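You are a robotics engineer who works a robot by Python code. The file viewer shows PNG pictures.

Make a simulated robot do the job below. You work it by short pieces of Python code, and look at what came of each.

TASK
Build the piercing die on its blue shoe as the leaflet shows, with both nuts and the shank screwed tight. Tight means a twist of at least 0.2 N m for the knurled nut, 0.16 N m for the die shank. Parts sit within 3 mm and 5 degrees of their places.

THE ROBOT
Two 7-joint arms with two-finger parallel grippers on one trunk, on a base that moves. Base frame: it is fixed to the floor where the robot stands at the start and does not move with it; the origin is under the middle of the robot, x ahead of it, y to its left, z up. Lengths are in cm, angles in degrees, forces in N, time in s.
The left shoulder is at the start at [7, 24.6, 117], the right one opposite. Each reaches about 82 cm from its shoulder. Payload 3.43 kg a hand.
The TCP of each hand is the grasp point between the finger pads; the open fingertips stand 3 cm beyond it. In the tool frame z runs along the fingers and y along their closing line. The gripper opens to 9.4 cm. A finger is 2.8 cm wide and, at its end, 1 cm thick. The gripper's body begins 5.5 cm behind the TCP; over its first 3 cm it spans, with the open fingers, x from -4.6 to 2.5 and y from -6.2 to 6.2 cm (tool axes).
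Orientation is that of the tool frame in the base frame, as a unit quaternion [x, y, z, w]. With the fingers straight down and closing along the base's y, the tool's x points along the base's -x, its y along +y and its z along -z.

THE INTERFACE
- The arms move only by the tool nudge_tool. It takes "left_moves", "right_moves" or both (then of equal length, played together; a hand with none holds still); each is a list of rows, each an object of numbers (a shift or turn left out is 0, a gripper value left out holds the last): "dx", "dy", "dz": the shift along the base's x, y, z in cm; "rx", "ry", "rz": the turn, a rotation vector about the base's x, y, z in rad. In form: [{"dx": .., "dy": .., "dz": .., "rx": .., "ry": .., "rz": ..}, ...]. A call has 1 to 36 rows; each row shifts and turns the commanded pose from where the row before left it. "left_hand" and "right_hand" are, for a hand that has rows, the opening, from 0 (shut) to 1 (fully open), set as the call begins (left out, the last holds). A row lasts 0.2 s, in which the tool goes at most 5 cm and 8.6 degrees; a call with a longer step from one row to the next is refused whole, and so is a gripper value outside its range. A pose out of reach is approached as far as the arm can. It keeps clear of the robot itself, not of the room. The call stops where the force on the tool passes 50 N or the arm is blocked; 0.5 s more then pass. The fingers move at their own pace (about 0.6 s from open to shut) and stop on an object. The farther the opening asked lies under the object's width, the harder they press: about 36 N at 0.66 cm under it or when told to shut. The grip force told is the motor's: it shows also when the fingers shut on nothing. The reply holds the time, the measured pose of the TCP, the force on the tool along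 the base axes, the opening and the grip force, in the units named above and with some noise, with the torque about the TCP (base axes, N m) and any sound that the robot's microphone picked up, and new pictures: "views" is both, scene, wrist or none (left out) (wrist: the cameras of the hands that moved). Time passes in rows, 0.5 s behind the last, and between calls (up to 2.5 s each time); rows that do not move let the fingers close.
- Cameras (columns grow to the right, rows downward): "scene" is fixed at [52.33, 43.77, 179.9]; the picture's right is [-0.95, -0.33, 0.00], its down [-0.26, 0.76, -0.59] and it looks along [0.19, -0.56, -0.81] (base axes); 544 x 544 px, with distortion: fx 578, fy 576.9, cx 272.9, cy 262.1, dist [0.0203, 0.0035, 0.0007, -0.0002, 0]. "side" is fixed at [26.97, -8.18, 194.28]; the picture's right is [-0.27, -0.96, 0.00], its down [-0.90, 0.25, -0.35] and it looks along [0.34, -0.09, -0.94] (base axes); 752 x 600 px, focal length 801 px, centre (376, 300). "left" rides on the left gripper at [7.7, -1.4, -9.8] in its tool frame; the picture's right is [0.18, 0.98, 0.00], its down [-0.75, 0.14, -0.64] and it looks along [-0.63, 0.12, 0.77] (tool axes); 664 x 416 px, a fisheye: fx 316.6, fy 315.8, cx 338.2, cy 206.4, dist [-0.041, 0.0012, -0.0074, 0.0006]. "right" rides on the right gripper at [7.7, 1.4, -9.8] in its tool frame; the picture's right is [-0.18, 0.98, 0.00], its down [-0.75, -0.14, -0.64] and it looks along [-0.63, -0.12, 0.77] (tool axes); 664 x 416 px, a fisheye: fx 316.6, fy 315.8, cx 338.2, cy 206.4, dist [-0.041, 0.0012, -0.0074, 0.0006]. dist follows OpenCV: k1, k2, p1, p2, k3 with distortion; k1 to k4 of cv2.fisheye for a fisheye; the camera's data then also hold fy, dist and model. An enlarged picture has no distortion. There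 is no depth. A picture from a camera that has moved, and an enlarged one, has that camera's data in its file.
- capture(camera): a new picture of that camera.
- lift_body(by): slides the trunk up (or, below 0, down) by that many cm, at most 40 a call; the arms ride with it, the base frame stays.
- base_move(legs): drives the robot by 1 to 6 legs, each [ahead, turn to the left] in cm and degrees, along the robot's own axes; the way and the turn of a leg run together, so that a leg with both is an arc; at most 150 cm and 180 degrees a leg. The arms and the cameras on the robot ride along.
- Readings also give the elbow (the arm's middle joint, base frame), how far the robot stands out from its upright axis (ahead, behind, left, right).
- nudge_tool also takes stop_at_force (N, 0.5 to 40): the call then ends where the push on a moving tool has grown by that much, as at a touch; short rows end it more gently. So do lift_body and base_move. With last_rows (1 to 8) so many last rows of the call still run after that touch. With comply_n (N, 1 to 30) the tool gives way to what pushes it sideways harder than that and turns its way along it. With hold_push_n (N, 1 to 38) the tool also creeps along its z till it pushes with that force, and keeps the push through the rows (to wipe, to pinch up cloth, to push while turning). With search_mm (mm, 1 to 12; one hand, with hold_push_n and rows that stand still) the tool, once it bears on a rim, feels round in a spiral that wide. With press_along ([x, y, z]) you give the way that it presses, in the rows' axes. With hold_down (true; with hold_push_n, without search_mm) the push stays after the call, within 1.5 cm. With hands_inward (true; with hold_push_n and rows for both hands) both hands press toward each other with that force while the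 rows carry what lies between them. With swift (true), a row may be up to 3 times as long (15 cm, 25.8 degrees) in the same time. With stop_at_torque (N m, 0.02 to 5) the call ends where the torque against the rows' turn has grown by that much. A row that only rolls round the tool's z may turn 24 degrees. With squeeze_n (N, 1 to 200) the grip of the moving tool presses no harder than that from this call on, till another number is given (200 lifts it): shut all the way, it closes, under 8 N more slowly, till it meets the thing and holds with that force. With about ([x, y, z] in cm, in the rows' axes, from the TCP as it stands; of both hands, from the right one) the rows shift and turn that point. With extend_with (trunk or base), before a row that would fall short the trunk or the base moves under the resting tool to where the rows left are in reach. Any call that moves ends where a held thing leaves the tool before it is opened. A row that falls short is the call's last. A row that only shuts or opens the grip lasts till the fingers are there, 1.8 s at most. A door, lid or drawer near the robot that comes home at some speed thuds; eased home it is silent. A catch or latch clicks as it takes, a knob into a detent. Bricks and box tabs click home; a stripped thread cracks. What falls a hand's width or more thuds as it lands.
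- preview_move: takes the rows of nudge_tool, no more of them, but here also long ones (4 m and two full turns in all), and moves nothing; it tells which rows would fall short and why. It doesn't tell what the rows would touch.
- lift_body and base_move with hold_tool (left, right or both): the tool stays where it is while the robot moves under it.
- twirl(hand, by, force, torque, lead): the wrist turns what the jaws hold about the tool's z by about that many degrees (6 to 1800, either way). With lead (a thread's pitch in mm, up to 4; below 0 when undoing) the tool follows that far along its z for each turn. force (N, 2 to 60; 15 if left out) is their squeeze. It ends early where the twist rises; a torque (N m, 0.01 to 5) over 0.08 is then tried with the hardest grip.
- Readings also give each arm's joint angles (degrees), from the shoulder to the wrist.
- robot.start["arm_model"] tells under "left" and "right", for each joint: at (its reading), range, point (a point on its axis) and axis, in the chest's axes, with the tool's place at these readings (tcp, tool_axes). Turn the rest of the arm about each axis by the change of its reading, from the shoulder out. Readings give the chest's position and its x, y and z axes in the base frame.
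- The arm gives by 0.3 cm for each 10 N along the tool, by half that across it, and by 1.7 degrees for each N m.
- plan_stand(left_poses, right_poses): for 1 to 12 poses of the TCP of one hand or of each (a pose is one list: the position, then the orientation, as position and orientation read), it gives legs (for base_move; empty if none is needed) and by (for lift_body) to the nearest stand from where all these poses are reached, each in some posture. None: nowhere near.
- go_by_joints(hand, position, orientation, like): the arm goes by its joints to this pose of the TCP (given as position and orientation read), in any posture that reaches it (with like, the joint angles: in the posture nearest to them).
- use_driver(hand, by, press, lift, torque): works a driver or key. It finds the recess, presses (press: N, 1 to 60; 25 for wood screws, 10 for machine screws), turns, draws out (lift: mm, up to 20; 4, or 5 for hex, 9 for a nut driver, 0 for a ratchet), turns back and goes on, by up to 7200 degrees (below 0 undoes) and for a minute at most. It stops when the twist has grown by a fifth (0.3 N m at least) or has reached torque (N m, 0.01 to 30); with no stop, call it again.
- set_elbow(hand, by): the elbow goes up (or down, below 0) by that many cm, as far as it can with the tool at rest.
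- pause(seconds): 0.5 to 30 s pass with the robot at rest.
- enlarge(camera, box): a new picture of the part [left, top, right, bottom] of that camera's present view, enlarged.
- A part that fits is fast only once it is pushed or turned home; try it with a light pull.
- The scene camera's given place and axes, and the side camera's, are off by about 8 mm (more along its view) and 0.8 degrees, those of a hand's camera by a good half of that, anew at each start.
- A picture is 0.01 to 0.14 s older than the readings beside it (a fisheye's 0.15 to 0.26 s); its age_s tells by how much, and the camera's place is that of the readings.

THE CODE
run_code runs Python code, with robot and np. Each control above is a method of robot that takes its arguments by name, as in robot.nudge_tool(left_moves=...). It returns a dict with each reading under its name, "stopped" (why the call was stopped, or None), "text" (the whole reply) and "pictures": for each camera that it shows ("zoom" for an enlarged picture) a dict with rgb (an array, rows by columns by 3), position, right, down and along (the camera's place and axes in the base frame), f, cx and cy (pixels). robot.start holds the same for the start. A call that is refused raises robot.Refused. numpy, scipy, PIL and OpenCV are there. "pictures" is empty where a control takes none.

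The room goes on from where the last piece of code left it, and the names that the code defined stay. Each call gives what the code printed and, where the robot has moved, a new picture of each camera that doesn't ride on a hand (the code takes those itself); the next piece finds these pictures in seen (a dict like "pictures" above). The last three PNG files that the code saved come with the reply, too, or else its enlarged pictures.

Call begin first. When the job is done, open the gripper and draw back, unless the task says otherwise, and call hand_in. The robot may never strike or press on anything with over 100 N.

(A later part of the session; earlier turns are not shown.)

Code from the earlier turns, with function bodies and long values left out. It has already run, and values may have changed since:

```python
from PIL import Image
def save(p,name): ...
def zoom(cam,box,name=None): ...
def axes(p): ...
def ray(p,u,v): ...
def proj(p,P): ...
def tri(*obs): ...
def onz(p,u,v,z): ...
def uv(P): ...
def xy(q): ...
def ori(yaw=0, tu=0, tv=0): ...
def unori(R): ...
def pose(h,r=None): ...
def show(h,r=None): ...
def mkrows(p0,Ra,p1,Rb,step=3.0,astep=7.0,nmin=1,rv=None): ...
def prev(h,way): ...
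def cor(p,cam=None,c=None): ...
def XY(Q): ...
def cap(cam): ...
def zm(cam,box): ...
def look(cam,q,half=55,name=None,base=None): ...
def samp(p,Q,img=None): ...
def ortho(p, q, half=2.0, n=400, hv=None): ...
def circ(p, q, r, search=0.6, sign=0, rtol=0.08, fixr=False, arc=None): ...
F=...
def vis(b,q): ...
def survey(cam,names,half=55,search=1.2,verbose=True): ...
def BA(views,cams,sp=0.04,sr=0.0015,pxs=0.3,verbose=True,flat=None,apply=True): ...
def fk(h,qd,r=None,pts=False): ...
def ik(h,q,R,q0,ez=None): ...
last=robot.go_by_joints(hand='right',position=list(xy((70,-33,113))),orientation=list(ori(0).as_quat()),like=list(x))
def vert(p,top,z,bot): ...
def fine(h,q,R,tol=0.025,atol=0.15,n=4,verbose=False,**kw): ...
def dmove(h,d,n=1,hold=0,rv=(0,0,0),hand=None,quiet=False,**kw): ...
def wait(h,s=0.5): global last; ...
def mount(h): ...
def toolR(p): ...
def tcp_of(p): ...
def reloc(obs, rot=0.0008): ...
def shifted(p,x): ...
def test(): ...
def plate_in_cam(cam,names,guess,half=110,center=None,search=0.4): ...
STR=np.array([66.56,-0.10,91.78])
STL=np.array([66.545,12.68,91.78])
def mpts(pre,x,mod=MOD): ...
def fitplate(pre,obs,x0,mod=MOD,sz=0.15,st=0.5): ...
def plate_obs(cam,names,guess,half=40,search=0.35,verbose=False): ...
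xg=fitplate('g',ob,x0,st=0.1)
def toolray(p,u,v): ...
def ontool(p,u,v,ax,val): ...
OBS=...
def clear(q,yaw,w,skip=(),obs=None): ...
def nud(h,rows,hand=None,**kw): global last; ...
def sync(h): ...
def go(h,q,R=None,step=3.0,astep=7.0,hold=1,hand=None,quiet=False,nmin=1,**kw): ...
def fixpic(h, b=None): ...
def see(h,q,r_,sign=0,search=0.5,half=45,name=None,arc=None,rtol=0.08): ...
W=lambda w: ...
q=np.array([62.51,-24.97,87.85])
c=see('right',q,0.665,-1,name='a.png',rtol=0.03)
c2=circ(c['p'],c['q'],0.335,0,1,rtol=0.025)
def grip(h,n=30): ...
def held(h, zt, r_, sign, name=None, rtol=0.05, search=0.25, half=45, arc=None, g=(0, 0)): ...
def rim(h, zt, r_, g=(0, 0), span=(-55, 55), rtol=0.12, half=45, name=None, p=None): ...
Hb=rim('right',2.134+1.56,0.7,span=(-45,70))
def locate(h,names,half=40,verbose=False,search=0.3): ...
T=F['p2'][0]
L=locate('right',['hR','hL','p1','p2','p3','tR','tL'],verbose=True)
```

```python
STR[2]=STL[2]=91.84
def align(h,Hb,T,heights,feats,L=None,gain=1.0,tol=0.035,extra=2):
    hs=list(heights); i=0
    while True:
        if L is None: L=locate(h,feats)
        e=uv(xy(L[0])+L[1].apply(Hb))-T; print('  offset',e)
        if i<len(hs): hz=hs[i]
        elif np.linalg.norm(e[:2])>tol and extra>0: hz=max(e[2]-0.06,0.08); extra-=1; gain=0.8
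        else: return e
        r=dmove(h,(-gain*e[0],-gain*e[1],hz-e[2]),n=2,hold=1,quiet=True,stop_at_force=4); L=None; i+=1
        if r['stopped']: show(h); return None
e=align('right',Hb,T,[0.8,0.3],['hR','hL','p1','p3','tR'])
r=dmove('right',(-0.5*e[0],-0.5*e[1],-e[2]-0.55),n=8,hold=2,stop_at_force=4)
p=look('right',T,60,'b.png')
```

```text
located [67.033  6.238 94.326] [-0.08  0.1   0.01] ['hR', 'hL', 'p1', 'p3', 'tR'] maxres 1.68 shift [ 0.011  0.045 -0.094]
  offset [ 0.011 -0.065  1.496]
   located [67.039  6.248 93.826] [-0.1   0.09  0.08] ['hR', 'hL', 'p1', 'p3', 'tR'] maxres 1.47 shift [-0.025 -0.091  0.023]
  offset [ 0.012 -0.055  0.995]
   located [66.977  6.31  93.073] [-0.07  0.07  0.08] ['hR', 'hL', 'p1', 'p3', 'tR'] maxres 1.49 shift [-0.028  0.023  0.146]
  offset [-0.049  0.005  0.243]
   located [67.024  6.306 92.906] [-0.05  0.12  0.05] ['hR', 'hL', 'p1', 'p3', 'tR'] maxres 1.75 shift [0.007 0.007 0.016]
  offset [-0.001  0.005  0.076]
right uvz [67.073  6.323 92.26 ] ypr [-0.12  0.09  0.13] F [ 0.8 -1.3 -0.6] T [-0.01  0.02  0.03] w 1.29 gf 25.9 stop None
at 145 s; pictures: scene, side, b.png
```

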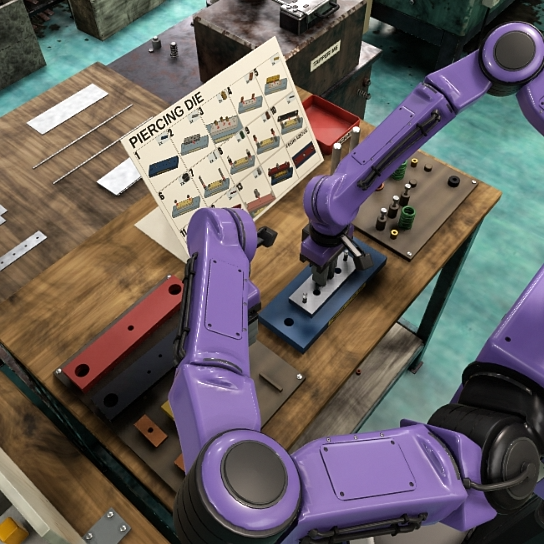

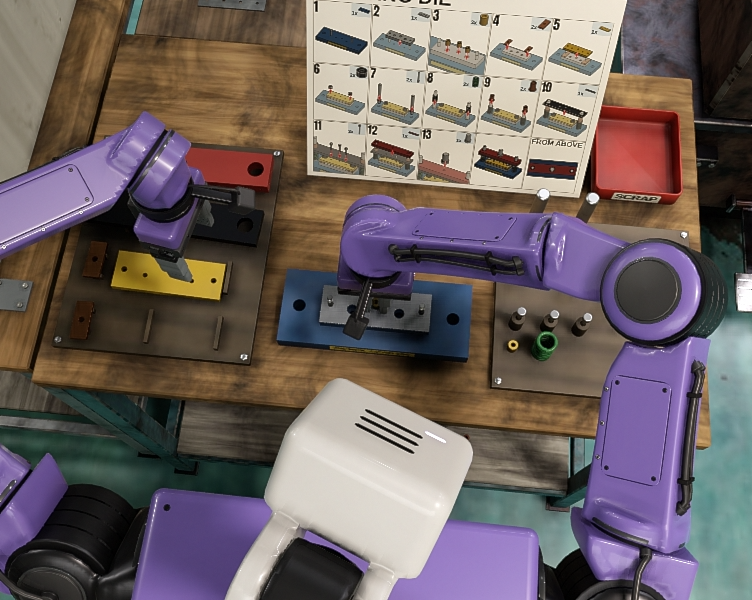

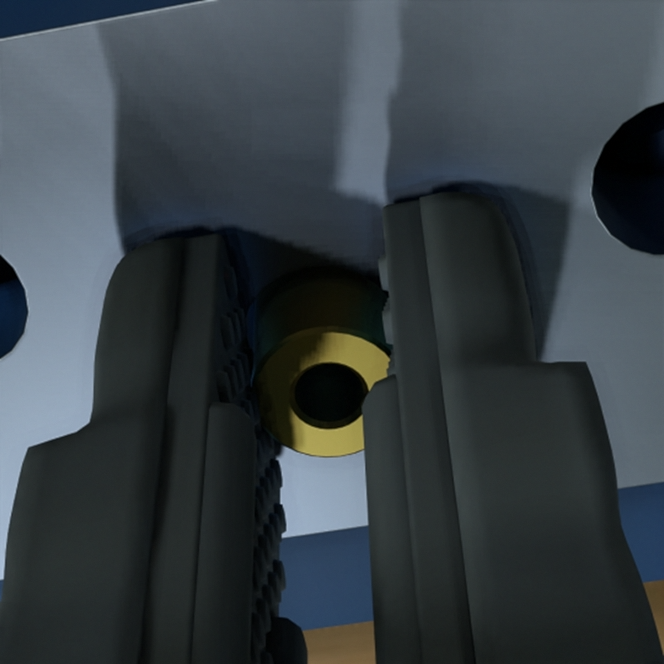

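```python
nud('right',[{}]*3,hand=W(2.4)); show('right')
dmove('right',(0,0,3),n=3,hold=1)
p=look('right',T,50,'b.png')
L=locate('right',['hR','hL','p1','p3','tR'])
c=circ(shifted(p,L[2]),T,0.35,0.3,1,rtol=0.04); print(c['q']-T,c['r'])
```

```text
right uvz [67.084  6.349 92.24 ] ypr [-0.12  0.09  0.13] F [-0.2  1.  -0.5] T [-0.01 -0.   -0.02] w 2.36 gf 0.1 stop None
right uvz [66.998  6.155 95.37 ] ypr [-0.12  0.09  0.13] F [ 1.  -0.7 -0.6] T [-0.01  0.02 -0.02] w 2.36 gf 0.0 stop None
   located [66.972  6.251 95.189] [-0.09  0.13  0.02] ['hR', 'hL', 'p1', 'p3', 'tR'] maxres 1.14 shift [-0.023  0.08  -0.146]
[ 0.021 -0.013  0.   ] 0.3299778156688009
at 147 s; pictures: scene, side, b.png
```

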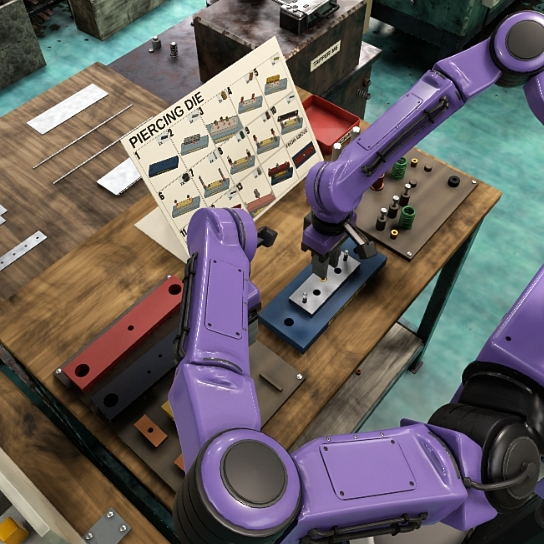

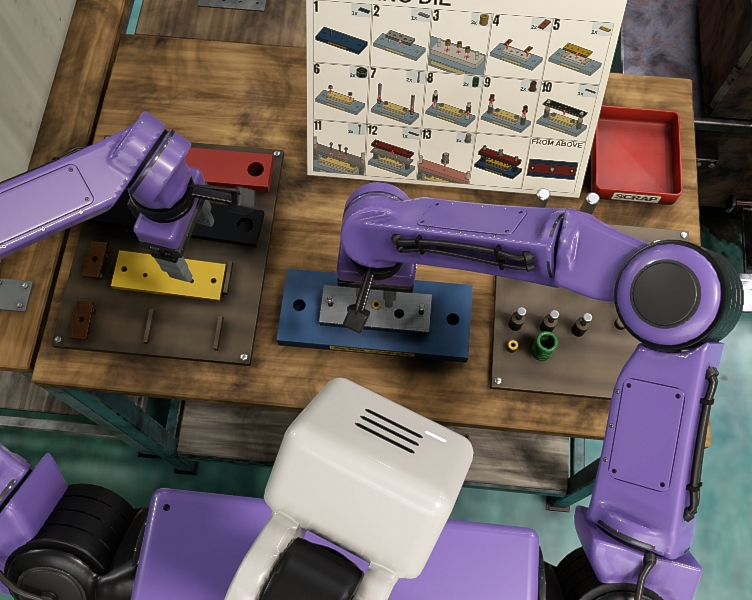

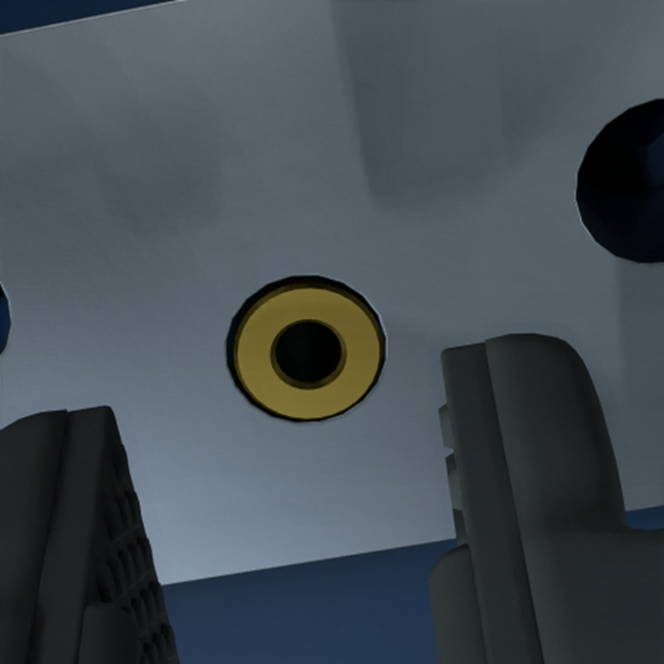

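```python
del OBS['b2']
def pickcyl(h,key,q,r_,sign,zt,w,yaw=0,hover=3.0,squeeze=30,rtol=0.05,xoff=0.0,search=0.5):
    # q: top circle centre; zt: tool depth of the top when gripped
    R=ori(yaw); q=np.array(q,float); off=-uv(R.apply([xoff,0,0]))
    print('clearance',clear([q[0]+off[0],q[1]+off[1],q[2]+zt],yaw,w,[key]))
    r=go(h,q+off+[0,0,zt+hover],R,hold=2,hand=W(w),stop_at_force=8)
    assert not r['stopped']
    c=see(h,q,r_,sign,search,rtol=rtol); assert c and c['n']>35 and np.linalg.norm(c['q']-q)<0.45
    r=dmove(h,(c['rel'][0]+off[0],c['rel'][1]+off[1],c['rel'][2]+zt),n=int(np.ceil(hover/0.6)),hold=2,stop_at_force=4)
    c=see(h,q,r_,sign,0.4,name='a.png',rtol=rtol); assert not r['stopped'] and c and abs(c['tool'][1])<0.25
    grip(h,squeeze); return c['tool'][2]
go('right',(67,6,98),ori(0),quiet=True); go('right',(68,-34,98),ori(0),quiet=True); go('right',(71.8,-34.16,97),ori(0))
zt=pickcyl('right','b3',(71.77,-34.16,87.85),0.325,1,2.15,2.4)
dmove('right',(0,0,7.5),n=4,hold=1)
H=held('right',zt,0.34,1,name='b.png'); Hb=rim('right',zt+1.56,0.7,span=(-45,70))
```

```text
right uvz [ 71.765 -34.396  96.83 ] ypr [-0.    0.09  0.13] F [-0.   0.1  0.3] T [-0.02 -0.02 -0.01] w 2.36 gf 0.0 stop None
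clearance (0.81, 'spr1')
right uvz [ 71.762 -34.193  93.   ] ypr [ 0.11 -0.3  -0.29] F [ 0.   0.  -0.3] T [-0.04 -0.01 -0.01] w 2.36 gf 0.1 stop None
   seen [ 71.736 -34.223  87.85 ] r 0.315 n 67 res 0.0051 rel [-0.016 -0.06  -5.147] tool [ 0.03  -0.029  5.147]
right uvz [ 71.687 -34.083  89.8  ] ypr [ 0.11 -0.3  -0.29] F [-0.8  0.4 -0.2] T [-0.03 -0.01 -0.01] w 2.36 gf 0.1 stop None
   seen [ 71.67  -34.227  87.85 ] r 0.313 n 63 res 0.0048 rel [ 0.014 -0.113 -2.022] tool [-0.01  -0.098  2.023]
right uvz [ 71.703 -34.098  89.77 ] ypr [ 0.11 -0.32 -0.18] F [ 0.4  0.4 -0.1] T [-0.02  0.02  0.01] w 1.2 gf 27.2 stop None
right uvz [ 71.609 -34.188  97.61 ] ypr [ 0.11 -0.3  -0.29] F [ 0.3 -0.2 -0.4] T [0.02 0.01 0.02] w 1.2 gf 27.1 stop None
   held [-0.096 -0.025  2.023] r 0.352 n 61 res 0.001
   rim [-0.091 -0.02   3.583] n 72 res 0.0018
at 159 s; pictures: scene, side, a.png, b.png
```

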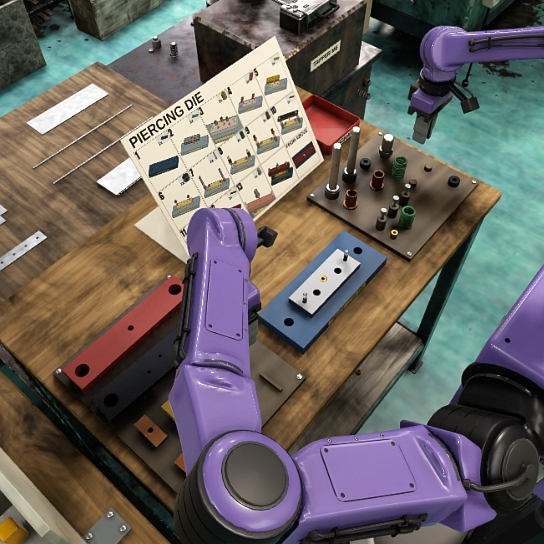

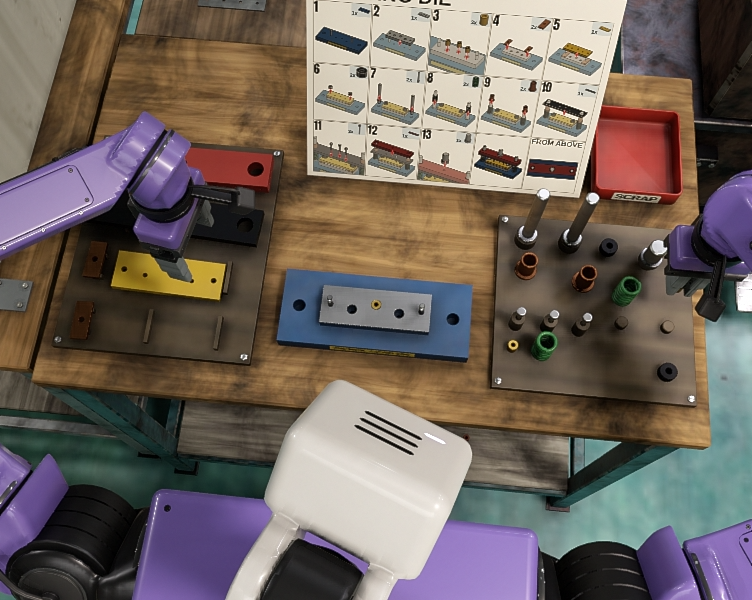

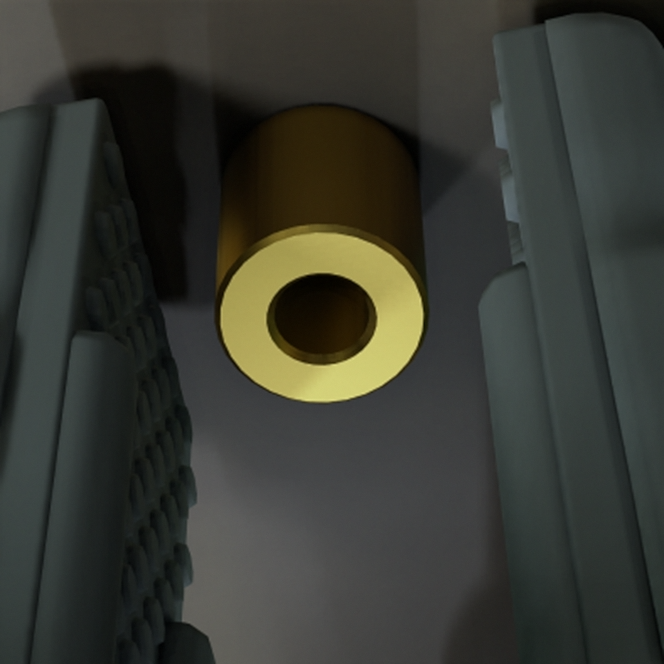

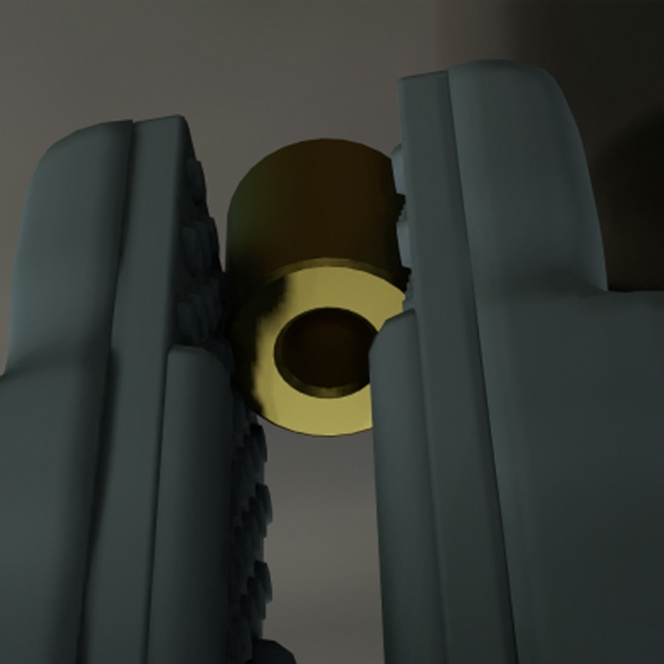

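```python
del OBS['b3']
F['q2']=[F['p2'][0],0.73,0]
go('right',(67,-33,98),ori(0),quiet=True)
T=F['p3'][0]
go('right',(T[0],T[1],98),ori(0),quiet=True)
go('right',(T[0],T[1],94.3),ori(0),hold=2,stop_at_force=5)
e=align('right',Hb,T,[0.8,0.35],['hR','hL','p1','tL','tR'])
r=dmove('right',(-0.5*e[0],-0.5*e[1],-e[2]-0.45),n=8,hold=2,stop_at_force=4)
p=look('right',T,60,'b.png')
```

```text
right uvz [66.151  9.612 94.26 ] ypr [-0.12  0.07  0.25] F [-0.2  1.  -0.2] T [-0.02 -0.01  0.04] w 1.2 gf 27.9 stop None
   located [66.095  9.618 94.285] [-0.03  0.04  0.07] ['hR', 'hL', 'p1', 'tL', 'tR'] maxres 2.14 shift [-0.08   0.006 -0.015]
  offset [ 0.105 -0.018  1.566]
   located [65.991  9.667 93.511] [-0.02  0.05  0.12] ['hR', 'hL', 'p1', 'tL', 'tR'] maxres 2.08 shift [-0.033  0.016 -0.07 ]
  offset [-0.002  0.031  0.792]
   located [66.054  9.721 93.12 ] [-0.01  0.04  0.1 ] ['hR', 'hL', 'p1', 'tL', 'tR'] maxres 1.96 shift [0.019 0.122 0.041]
  offset [0.062 0.085 0.4  ]
   located [65.963  9.652 92.982] [-0.02  0.05  0.08] ['hR', 'hL', 'p1', 'tL', 'tR'] maxres 2.02 shift [-0.037  0.05  -0.006]
  offset [-0.028  0.016  0.262]
right uvz [65.93   9.602 92.47 ] ypr [-0.12  0.07  0.25] F [ 0.  -0.1 -0.2] T [0.   0.   0.03] w 1.2 gf 27.7 stop None
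at 171 s; pictures: scene, side, b.png
```

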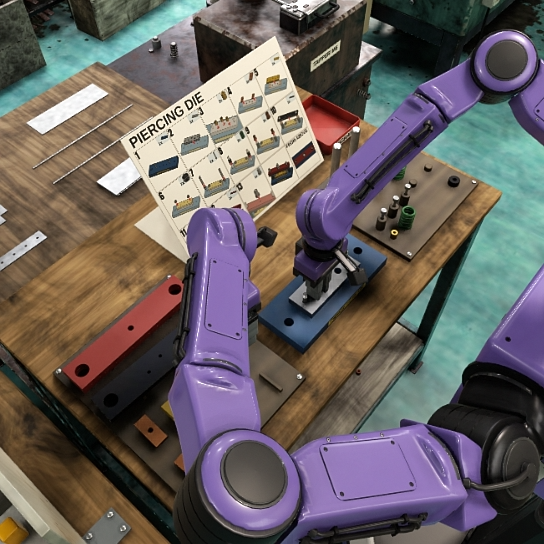

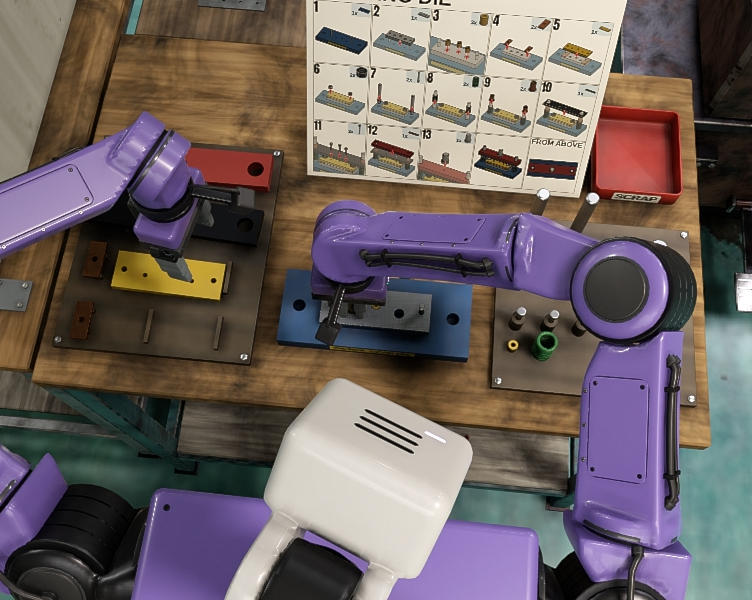

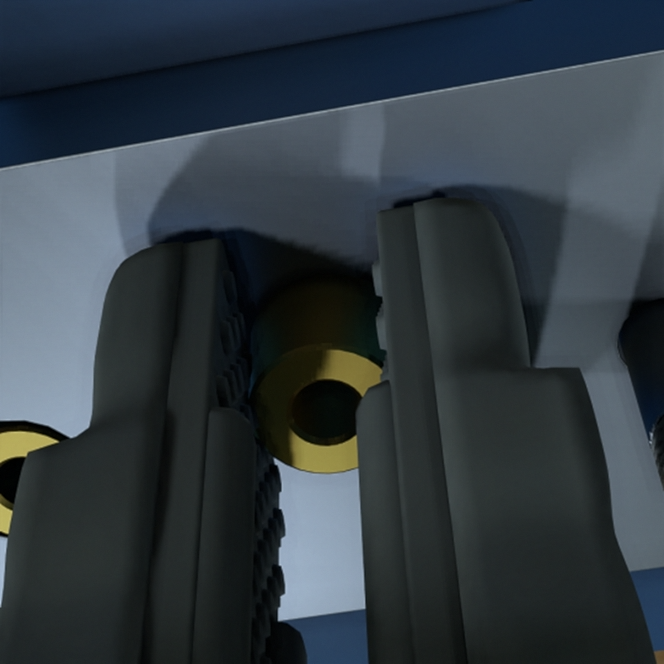

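```python
nud('right',[{}]*3,hand=W(2.2)); 
dmove('right',(0,0,5.5),n=4,hold=1)
p=look('right',T,50,'c.png')
go('right',(63.5,-13.3,98),ori(90),step=3); print(last['right_joint angles'])
zt=pickcyl('right','b1',(63.47,-13.29,87.85),0.325,1,2.2,2.2,yaw=90,hover=3.0)
dmove('right',(0,0,7.5),n=5,hold=1,stop_at_force=5)
H=held('right',zt,0.34,1,name='b.png'); Hb=rim('right',zt+1.56,0.7,span=(-45,70))
```

```text
right uvz [65.91   9.626 97.83 ] ypr [-0.12  0.18  0.27] F [-0.2 -0.4 -0.4] T [ 0.   -0.03  0.03] w 2.22 gf 0.1 stop None
right uvz [ 63.548 -13.128  98.09 ] ypr [90.26  0.16  0.03] F [ 0.9 -0.5  0.8] T [ 0.05 -0.02 -0.01] w 2.22 gf 0.0 stop None
[115.6, 55.8, 62.9, 123.7, -53.4, -92.7, 0.6]
clearance (0.25, 'hold0')
right uvz [ 63.184 -13.269  92.89 ] ypr [90.17  0.    0.  ] F [ 0.4  0.1 -0.6] T [ 0.01 -0.03 -0.01] w 2.22 gf 0.1 stop None
   seen [ 63.471 -13.272  87.85 ] r 0.313 n 69 res 0.0056 rel [ 0.182  0.072 -5.061] tool [-0.065 -0.181  5.061]
right uvz [ 63.49  -13.172  90.22 ] ypr [90.17  0.    0.  ] F [0.9 0.5 0.7] T [-0.01  0.01 -0.02] w 2.22 gf 0.1 stop None
   seen [ 63.451 -13.279  87.85 ] r 0.312 n 63 res 0.0035 rel [-0.075 -0.079 -2.296] tool [0.079 0.076 2.296]
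right uvz [ 63.499 -13.168  90.22 ] ypr [90.17  0.    0.  ] F [-0.4  0.1 -0.6] T [ 0.02 -0.02  0.01] w 1.27 gf 25.9 stop None
right uvz [ 63.632 -13.095  97.59 ] ypr [90.17  0.16  0.03] F [-0.5 -0.7  0.2] T [0.02 0.02 0.01] w 1.27 gf 26.0 stop None
   held [ 0.026 -0.024  2.296] r 0.352 n 72 res 0.0023
   rim [ 0.018 -0.017  3.856] n 72 res 0.0006
at 186 s; pictures: scene, side, c.png, a.png, b.png
```

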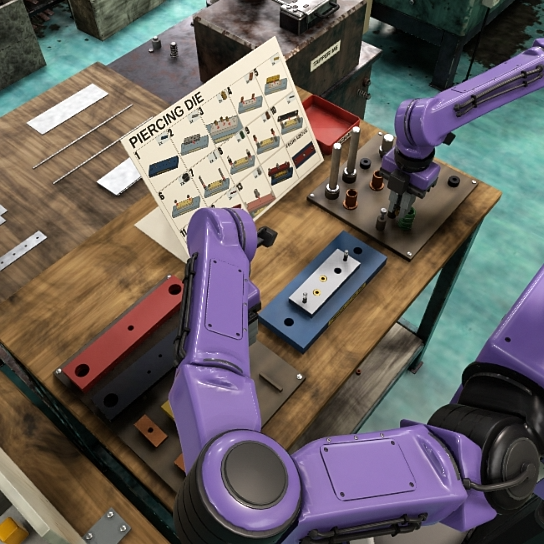

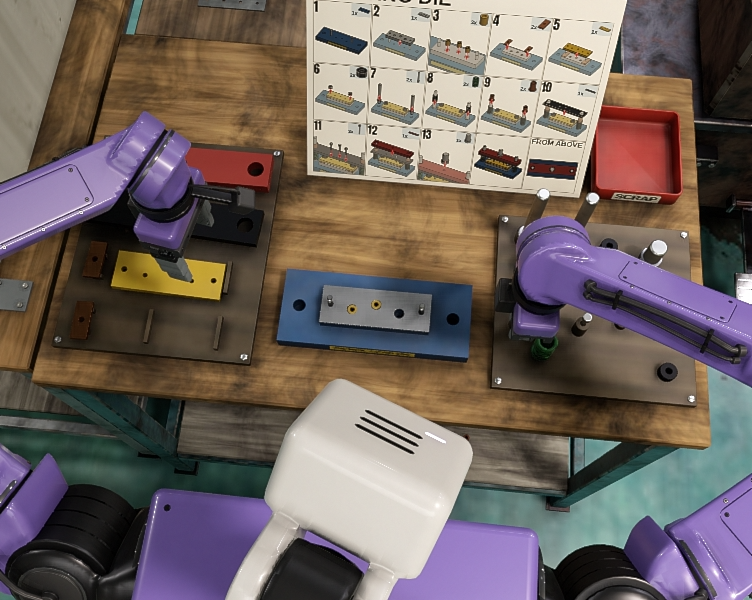

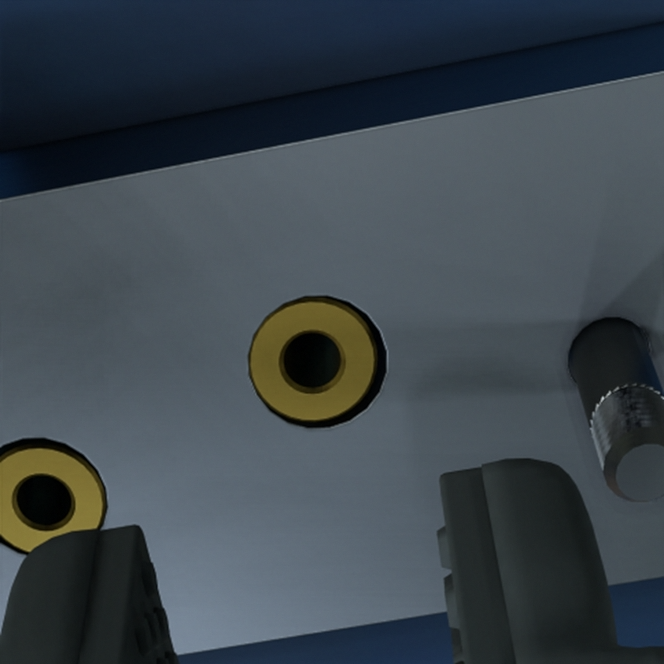

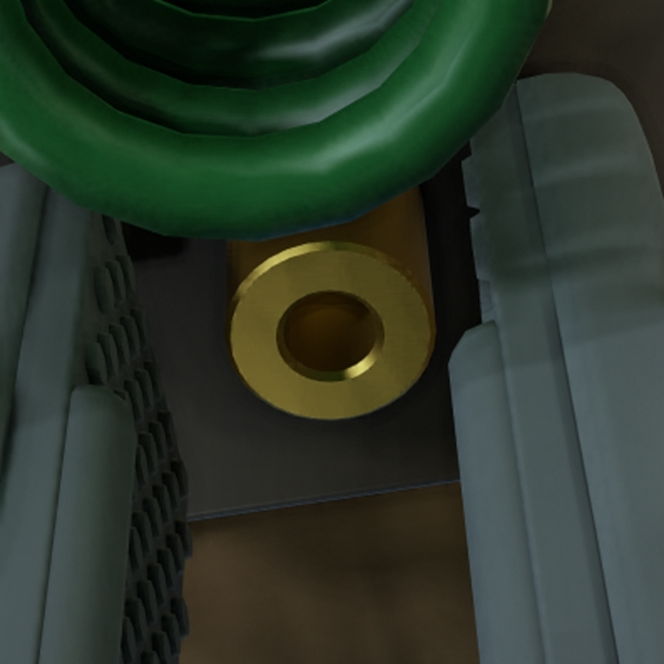

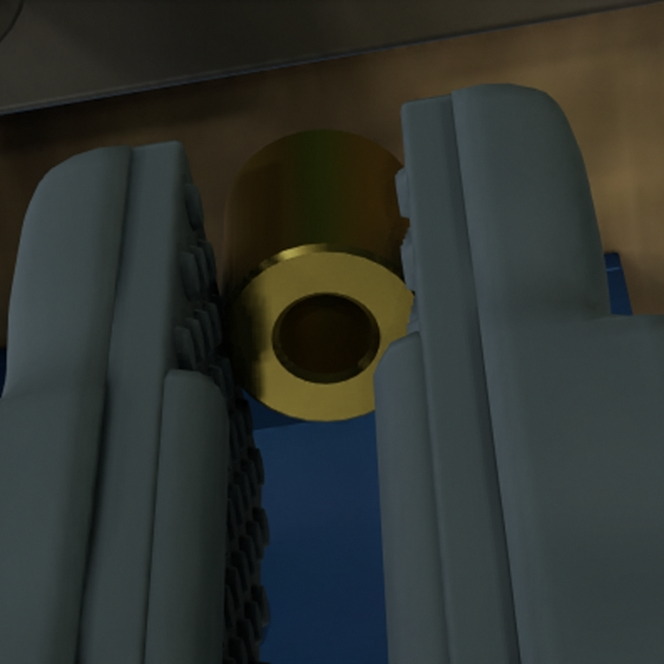

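```python
del OBS['b1']
T=F['p1'][0]
go('right',(T[0],T[1],98),ori(0),quiet=True)
go('right',(T[0],T[1],94.5),ori(0),hold=2,stop_at_force=5)
e=align('right',Hb,T,[0.8,0.35],['hR','hL','p3','tL','tR'])
r=dmove('right',(-0.5*e[0],-0.5*e[1],-e[2]-0.65),n=8,hold=2,stop_at_force=4)
p=look('right',T,60,'b.png')
```

```text
right uvz [66.143  3.077 94.38 ] ypr [-0.12 -0.07 -0.25] F [-0.5  0.2 -0.5] T [ 0.02 -0.02  0.  ] w 1.26 gf 25.8 stop None
   located [66.188  3.077 94.479] [-0.05 -0.15 -0.34] ['hR', 'hL', 'p3', 'tL'] maxres 1.74 shift [0.064 0.033 0.071]
  offset [0.11  0.085 1.487]
   located [66.066  2.863 93.841] [-0.04 -0.13 -0.23] ['hR', 'hL', 'p3', 'tL'] maxres 1.74 shift [-0.045 -0.035  0.054]
  offset [-0.02  -0.128  0.849]
   located [66.026  2.988 93.31 ] [-0.06 -0.13 -0.34] ['hR', 'hL', 'p3', 'tL'] maxres 1.8 shift [ 0.028  0.01  -0.014]
  offset [-0.052 -0.003  0.318]
   located [66.052  3.    93.256] [-0.06 -0.09 -0.37] ['hR', 'hL', 'p3', 'tL'] maxres 1.93 shift [-0.042  0.084  0.   ]
  offset [-0.025  0.012  0.264]
right uvz [66.021  3.062 92.29 ] ypr [-0.12 -0.07 -0.25] F [-0.1 -0.7 -1. ] T [-0.    0.01  0.  ] w 1.26 gf 25.6 stop None
at 196 s; pictures: scene, side, b.png
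```

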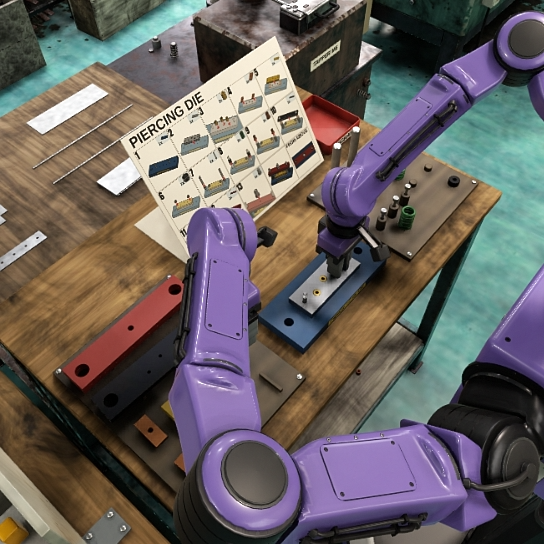

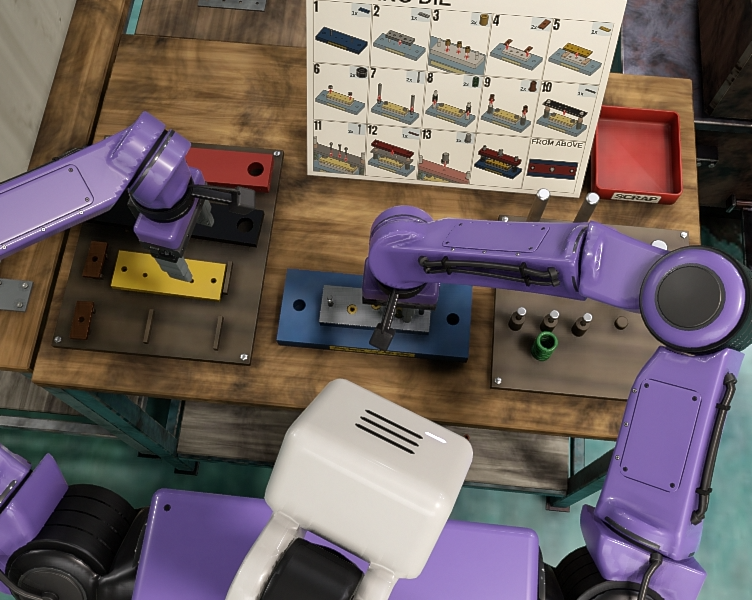

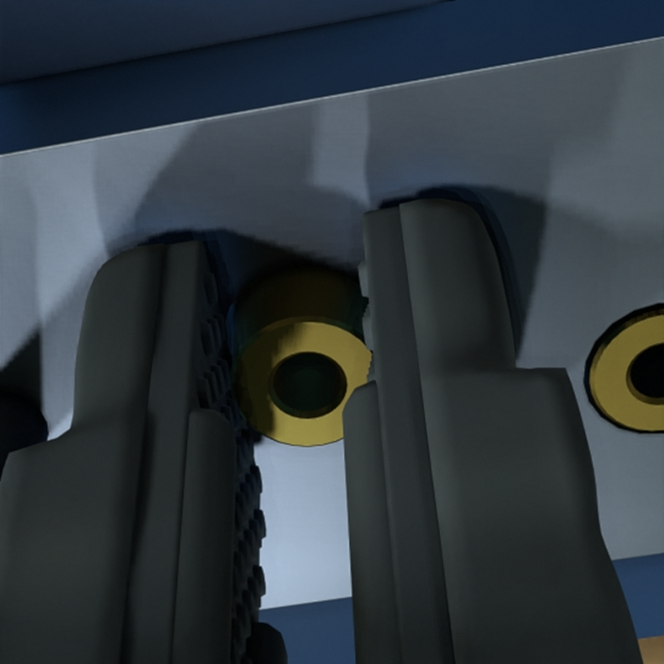

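```python
nud('right',[{}]*3,hand=W(2.2)); 
dmove('right',(0,0,6),n=4,hold=1)
go('right',(64,-26,104),ori(0))
p=look('side',(66.5,6.3,89),70,'a.png')
sync('left')
go('left',(66,42,100),ori(90),hold=2,hand=W(6.6)); print(last['left_joint angles'],uv(last['left_elbow']))
b,x=fixpic('left'); p=shifted(look('left',(66,47.7,87.85),130,'b.png',b),x)
Image.fromarray(ortho(p,(66,47.7,87.85),9,900,4)).save('c.png')
```

```text
right uvz [65.893  3.141 98.47 ] ypr [-0.12 -0.18 -0.27] F [ 0.5 -0.7  0.4] T [-0.01  0.04 -0.04] w 2.19 gf 0.1 stop None
right uvz [ 64.021 -25.74  104.1  ] ypr [-0.    0.09  0.13] F [-0.5  0.7  0.4] T [-0.04  0.01  0.02] w 2.19 gf 0.0 stop None
left uvz [ 66.174  41.852 100.1  ] ypr [89.44 -0.06  0.32] F [-0.1 -1.4 -0.1] T [ 0.01 -0.01 -0.02] w 6.58 gf 0.1 stop None
[145.0, 74.1, 33.6, 115.1, 70.5, 99.2, -87.3] [ 37.169  57.814 123.04 ]
at 203 s; pictures: scene, side, a.png, b.png, c.png
```

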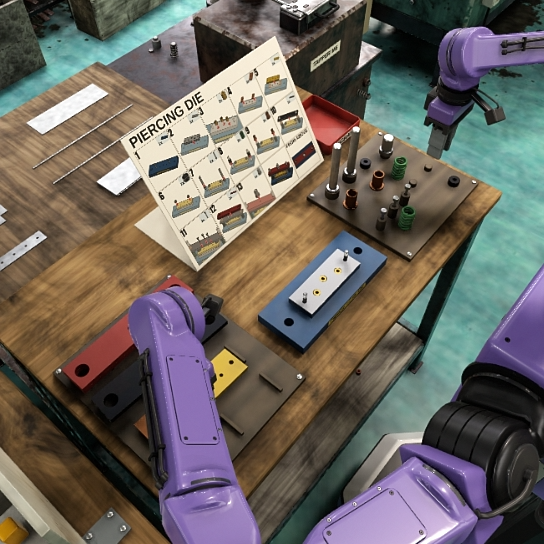

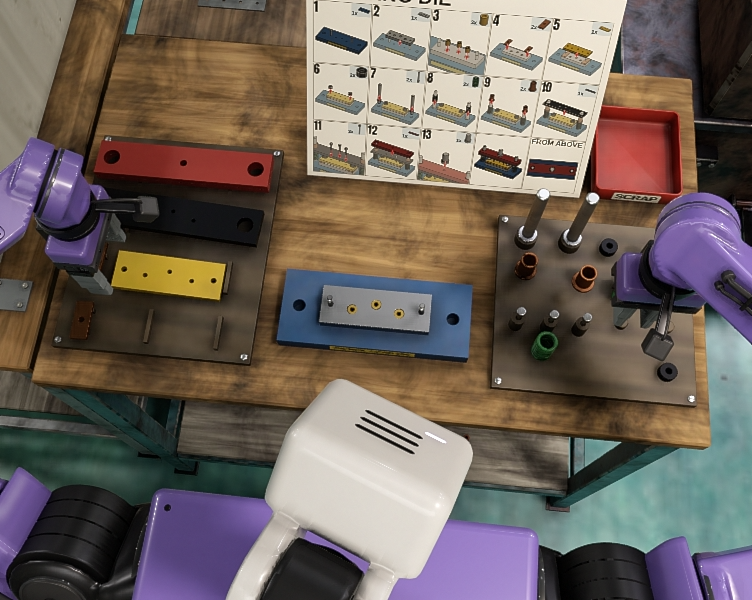

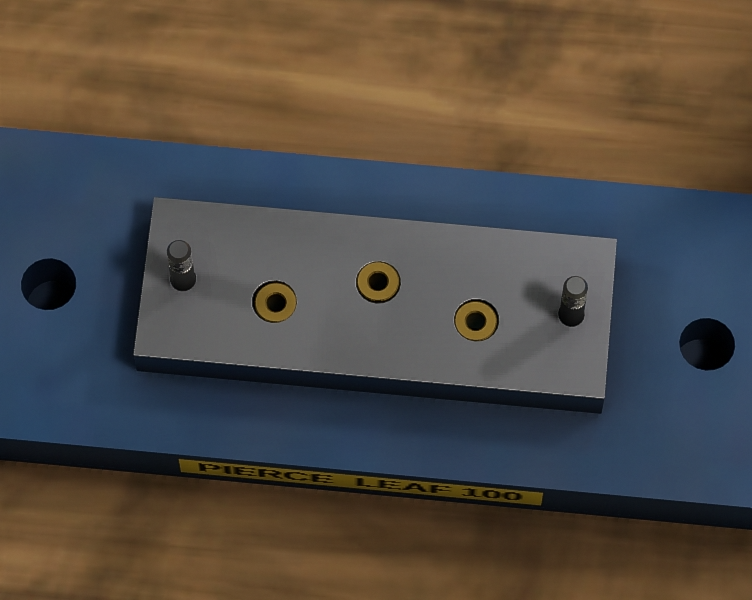

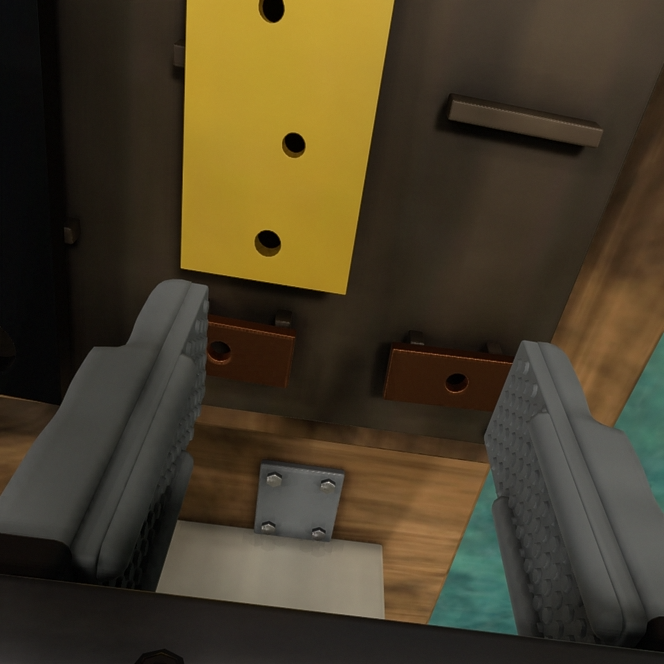

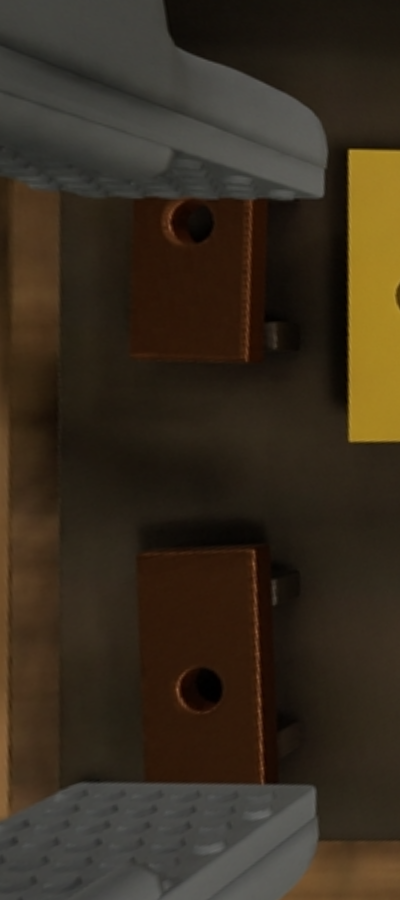

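```python
def pickplate(h,q,r_,sign,zt,w,yaw=90,hover=3.0,squeeze=30,name='a.png'):
    R=ori(yaw); q=np.array(q,float)
    r=go(h,q+[0,0,zt+hover],R,hold=2,hand=W(w),stop_at_force=8); print(last[h+'_joint angles'],uv(last[h+'_elbow']))
    assert not r['stopped']
    c=see(h,q,r_,sign,0.5); assert c and c['n']>35 and np.linalg.norm(c['q']-q)<0.45
    r=dmove(h,(c['rel'][0],c['rel'][1],c['rel'][2]+zt),n=int(np.ceil(hover/0.6)),hold=2,stop_at_force=4)
    c=see(h,q,r_,sign,0.4); save(cap(h),name); assert not r['stopped'] and c and abs(c['tool'][1])<0.25
    grip(h,squeeze); return c['tool'][2]
go('left',(61.3,47.6,97),ori(92)); print(last['left_joint angles'],uv(last['left_elbow']))
zt=pickplate('left',F['a2'][0],0.425,0,2.3,6.6,yaw=92)
dmove('left',(0,0,7),n=5,hold=1,stop_at_force=5)
H=held('left',zt,0.425,0,name='b.png',half=90); save(cap('left'),'c.png')
```

```text
left uvz [61.284 47.657 97.17 ] ypr [92.08 -0.16 -0.45] F [ 0.7  0.5 -0.1] T [ 0.01 -0.01  0.01] w 6.58 gf 0.1 stop None
[149.2, 100.3, 33.3, 120.8, 43.5, 118.1, -102.4] [ 29.704  59.305 112.54 ]
left uvz [61.162 47.749 92.98 ] ypr [92.14  0.07 -0.32] F [-0.3 -0.8  0.7] T [0.01 0.01 0.02] w 6.58 gf 0.1 stop None
[148.0, 101.3, 28.1, 120.5, 43.4, 110.8, -98.8] [ 29.393  59.056 112.23 ]
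   seen [61.236 47.639 87.852] r 0.432 n 69 res 0.0038 rel [ 0.071 -0.082 -5.213] tool [ 0.093 -0.044  5.213]
left uvz [61.374 47.617 90.31 ] ypr [92.14  0.07 -0.32] F [-0.6  0.3  0.4] T [-0.   -0.02  0.02] w 6.58 gf 0.1 stop None
   seen [61.246 47.656 87.852] r 0.432 n 70 res 0.0035 rel [-0.11   0.099 -2.378] tool [-0.097  0.116  2.378]
left uvz [61.371 47.626 90.28 ] ypr [92.14  0.13 -0.22] F [-0.3  0.2  0.9] T [0.02 0.03 0.01] w 5.53 gf 28.2 stop None
  >> stopped in row 6 (left hand): the held thing left the tool; the commanded pose is now the measured one
left uvz [61.355 47.556 97.21 ] ypr [92.14  0.13 -0.22] F [-0.3  0.3  0.6] T [ 0.01 -0.04  0.01] w 2.35 gf 0.0 stop stopped in row 6 (left hand): the held thing left the tool; the commanded pose is now the measured one
   held [0.266 0.115 2.378] r 0.43 n 46 res 0.0089
at 214 s; pictures: scene, side, a.png, b.png, c.png
```

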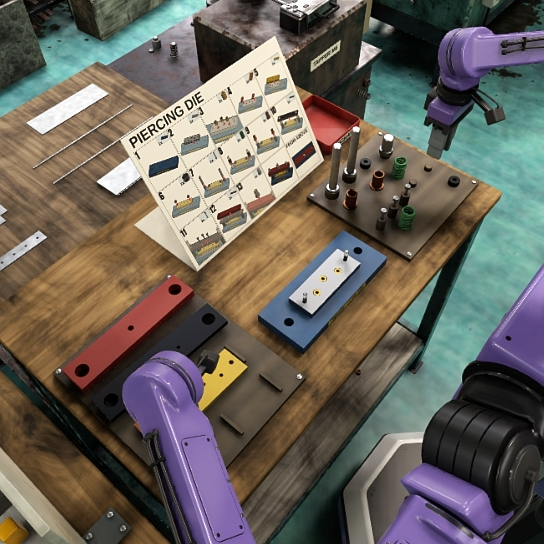

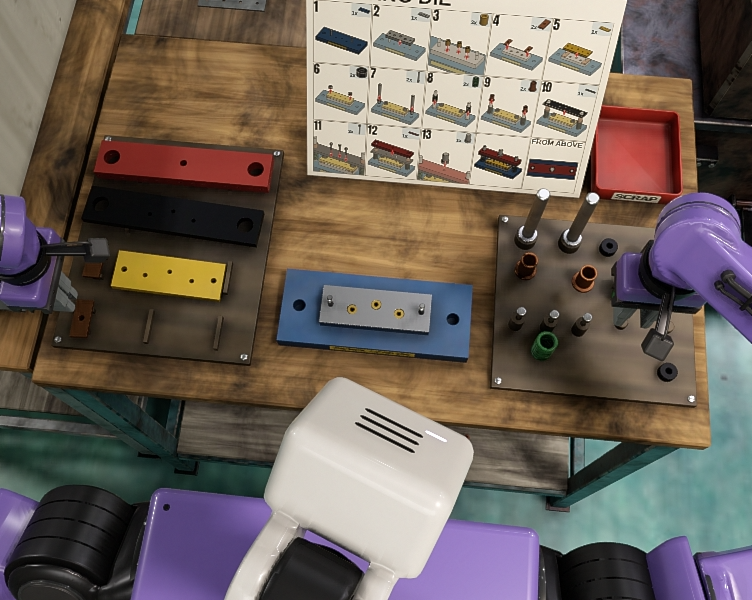

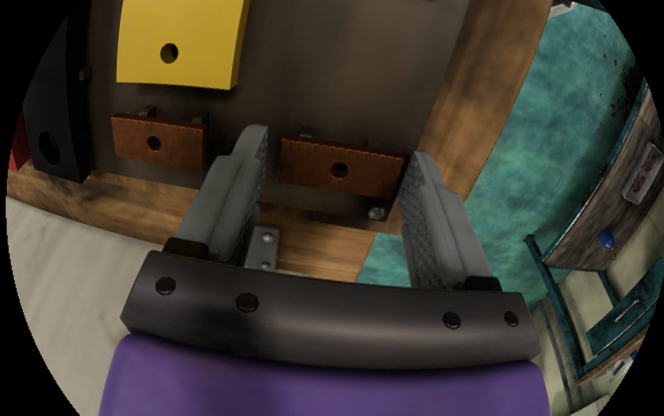

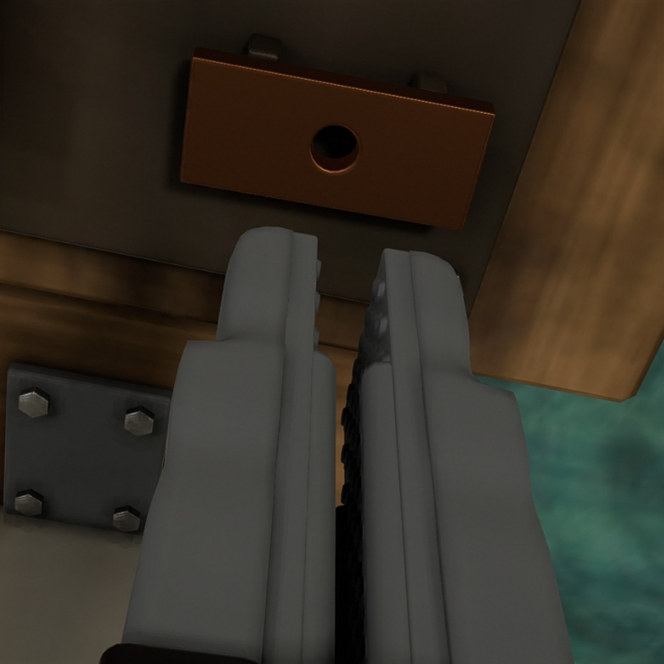

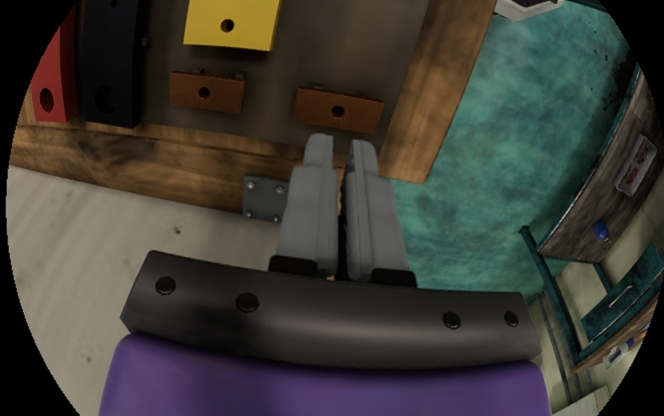

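```python
print(last['text'])
nud('left',[{}]*3,hand=W(6.8))
c=see('left',F['a2'][0],0.425,0,0.8,half=70,name='a.png')
p=c['p']; Image.fromarray(ortho(p,(61.3,47.6,87.85),4,600,3)).save('b.png')
ps=look('side',F['a2'][0],35,'c.png'); print(circ(ps,F['a2'][0],0.425,0.8,0))
```

```text
time: 213.4
left_position: [74.4, 22.15, 97.21]
left_orientation: [-0.58, 0.814, -0.001, 0.002]
left_contact_force: [-0.2, 0.4, 0.6]
left_wrist_torque: [0.0, -0.04, 0.01]
left_width: 2.35
left_finger_force: 0.0
left_joint angles: [148.3, 99.4, 34.1, 120.8, 44.3, 117.7, -101.8]
left_elbow: [49.55, 44.33, 113.07]
right_position: [50.47, -47.21, 103.95]
right_orientation: [0.184, 0.983, 0.0, -0.001]
right_contact_force: [-0.1, -0.3, -0.4]
right_wrist_torque: [0.04, -0.03, -0.01]
right_width: 2.19
right_finger_force: 0.1
right_joint angles: [145.8, 71.0, 39.3, 120.7, -42.6, -102.8, 73.2]
right_elbow: [18.0, -55.82, 125.18]
left joints allow a turn about the tool's z of: [70.0, -280.0]
trunk travel left (down, up): [-75.1, 8.9]
robot x, y, heading: [22.95, -2.37, -21.6]
stands out: [47.6, 27.2, 60.3, 59.0]
chest position: [22.87, -2.44, 117.1]
chest axes: [[0.93, -0.3676, -0.0001], [0.3676, 0.93, 0.0], [0.0001, 0.0, 1.0]]
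stopped in row 6 (left hand): the held thing left the tool; the commanded pose is now the measured one
   seen [61.376 47.673 87.852] r 0.433 n 72 res 0.0054 rel [-0.019  0.127 -9.37 ] tool [-0.126  0.047  9.37 ]
{'q': array([61.484, 47.676, 87.852]), 'r': np.float64(0.4313082825434818), 'res': 0.004437401866274532, 'n': 68, 'px': array([376.615, 286.931]), 'con': 0.4423777759075165}
at 215 s; pictures: scene, side, a.png, b.png, c.png
```

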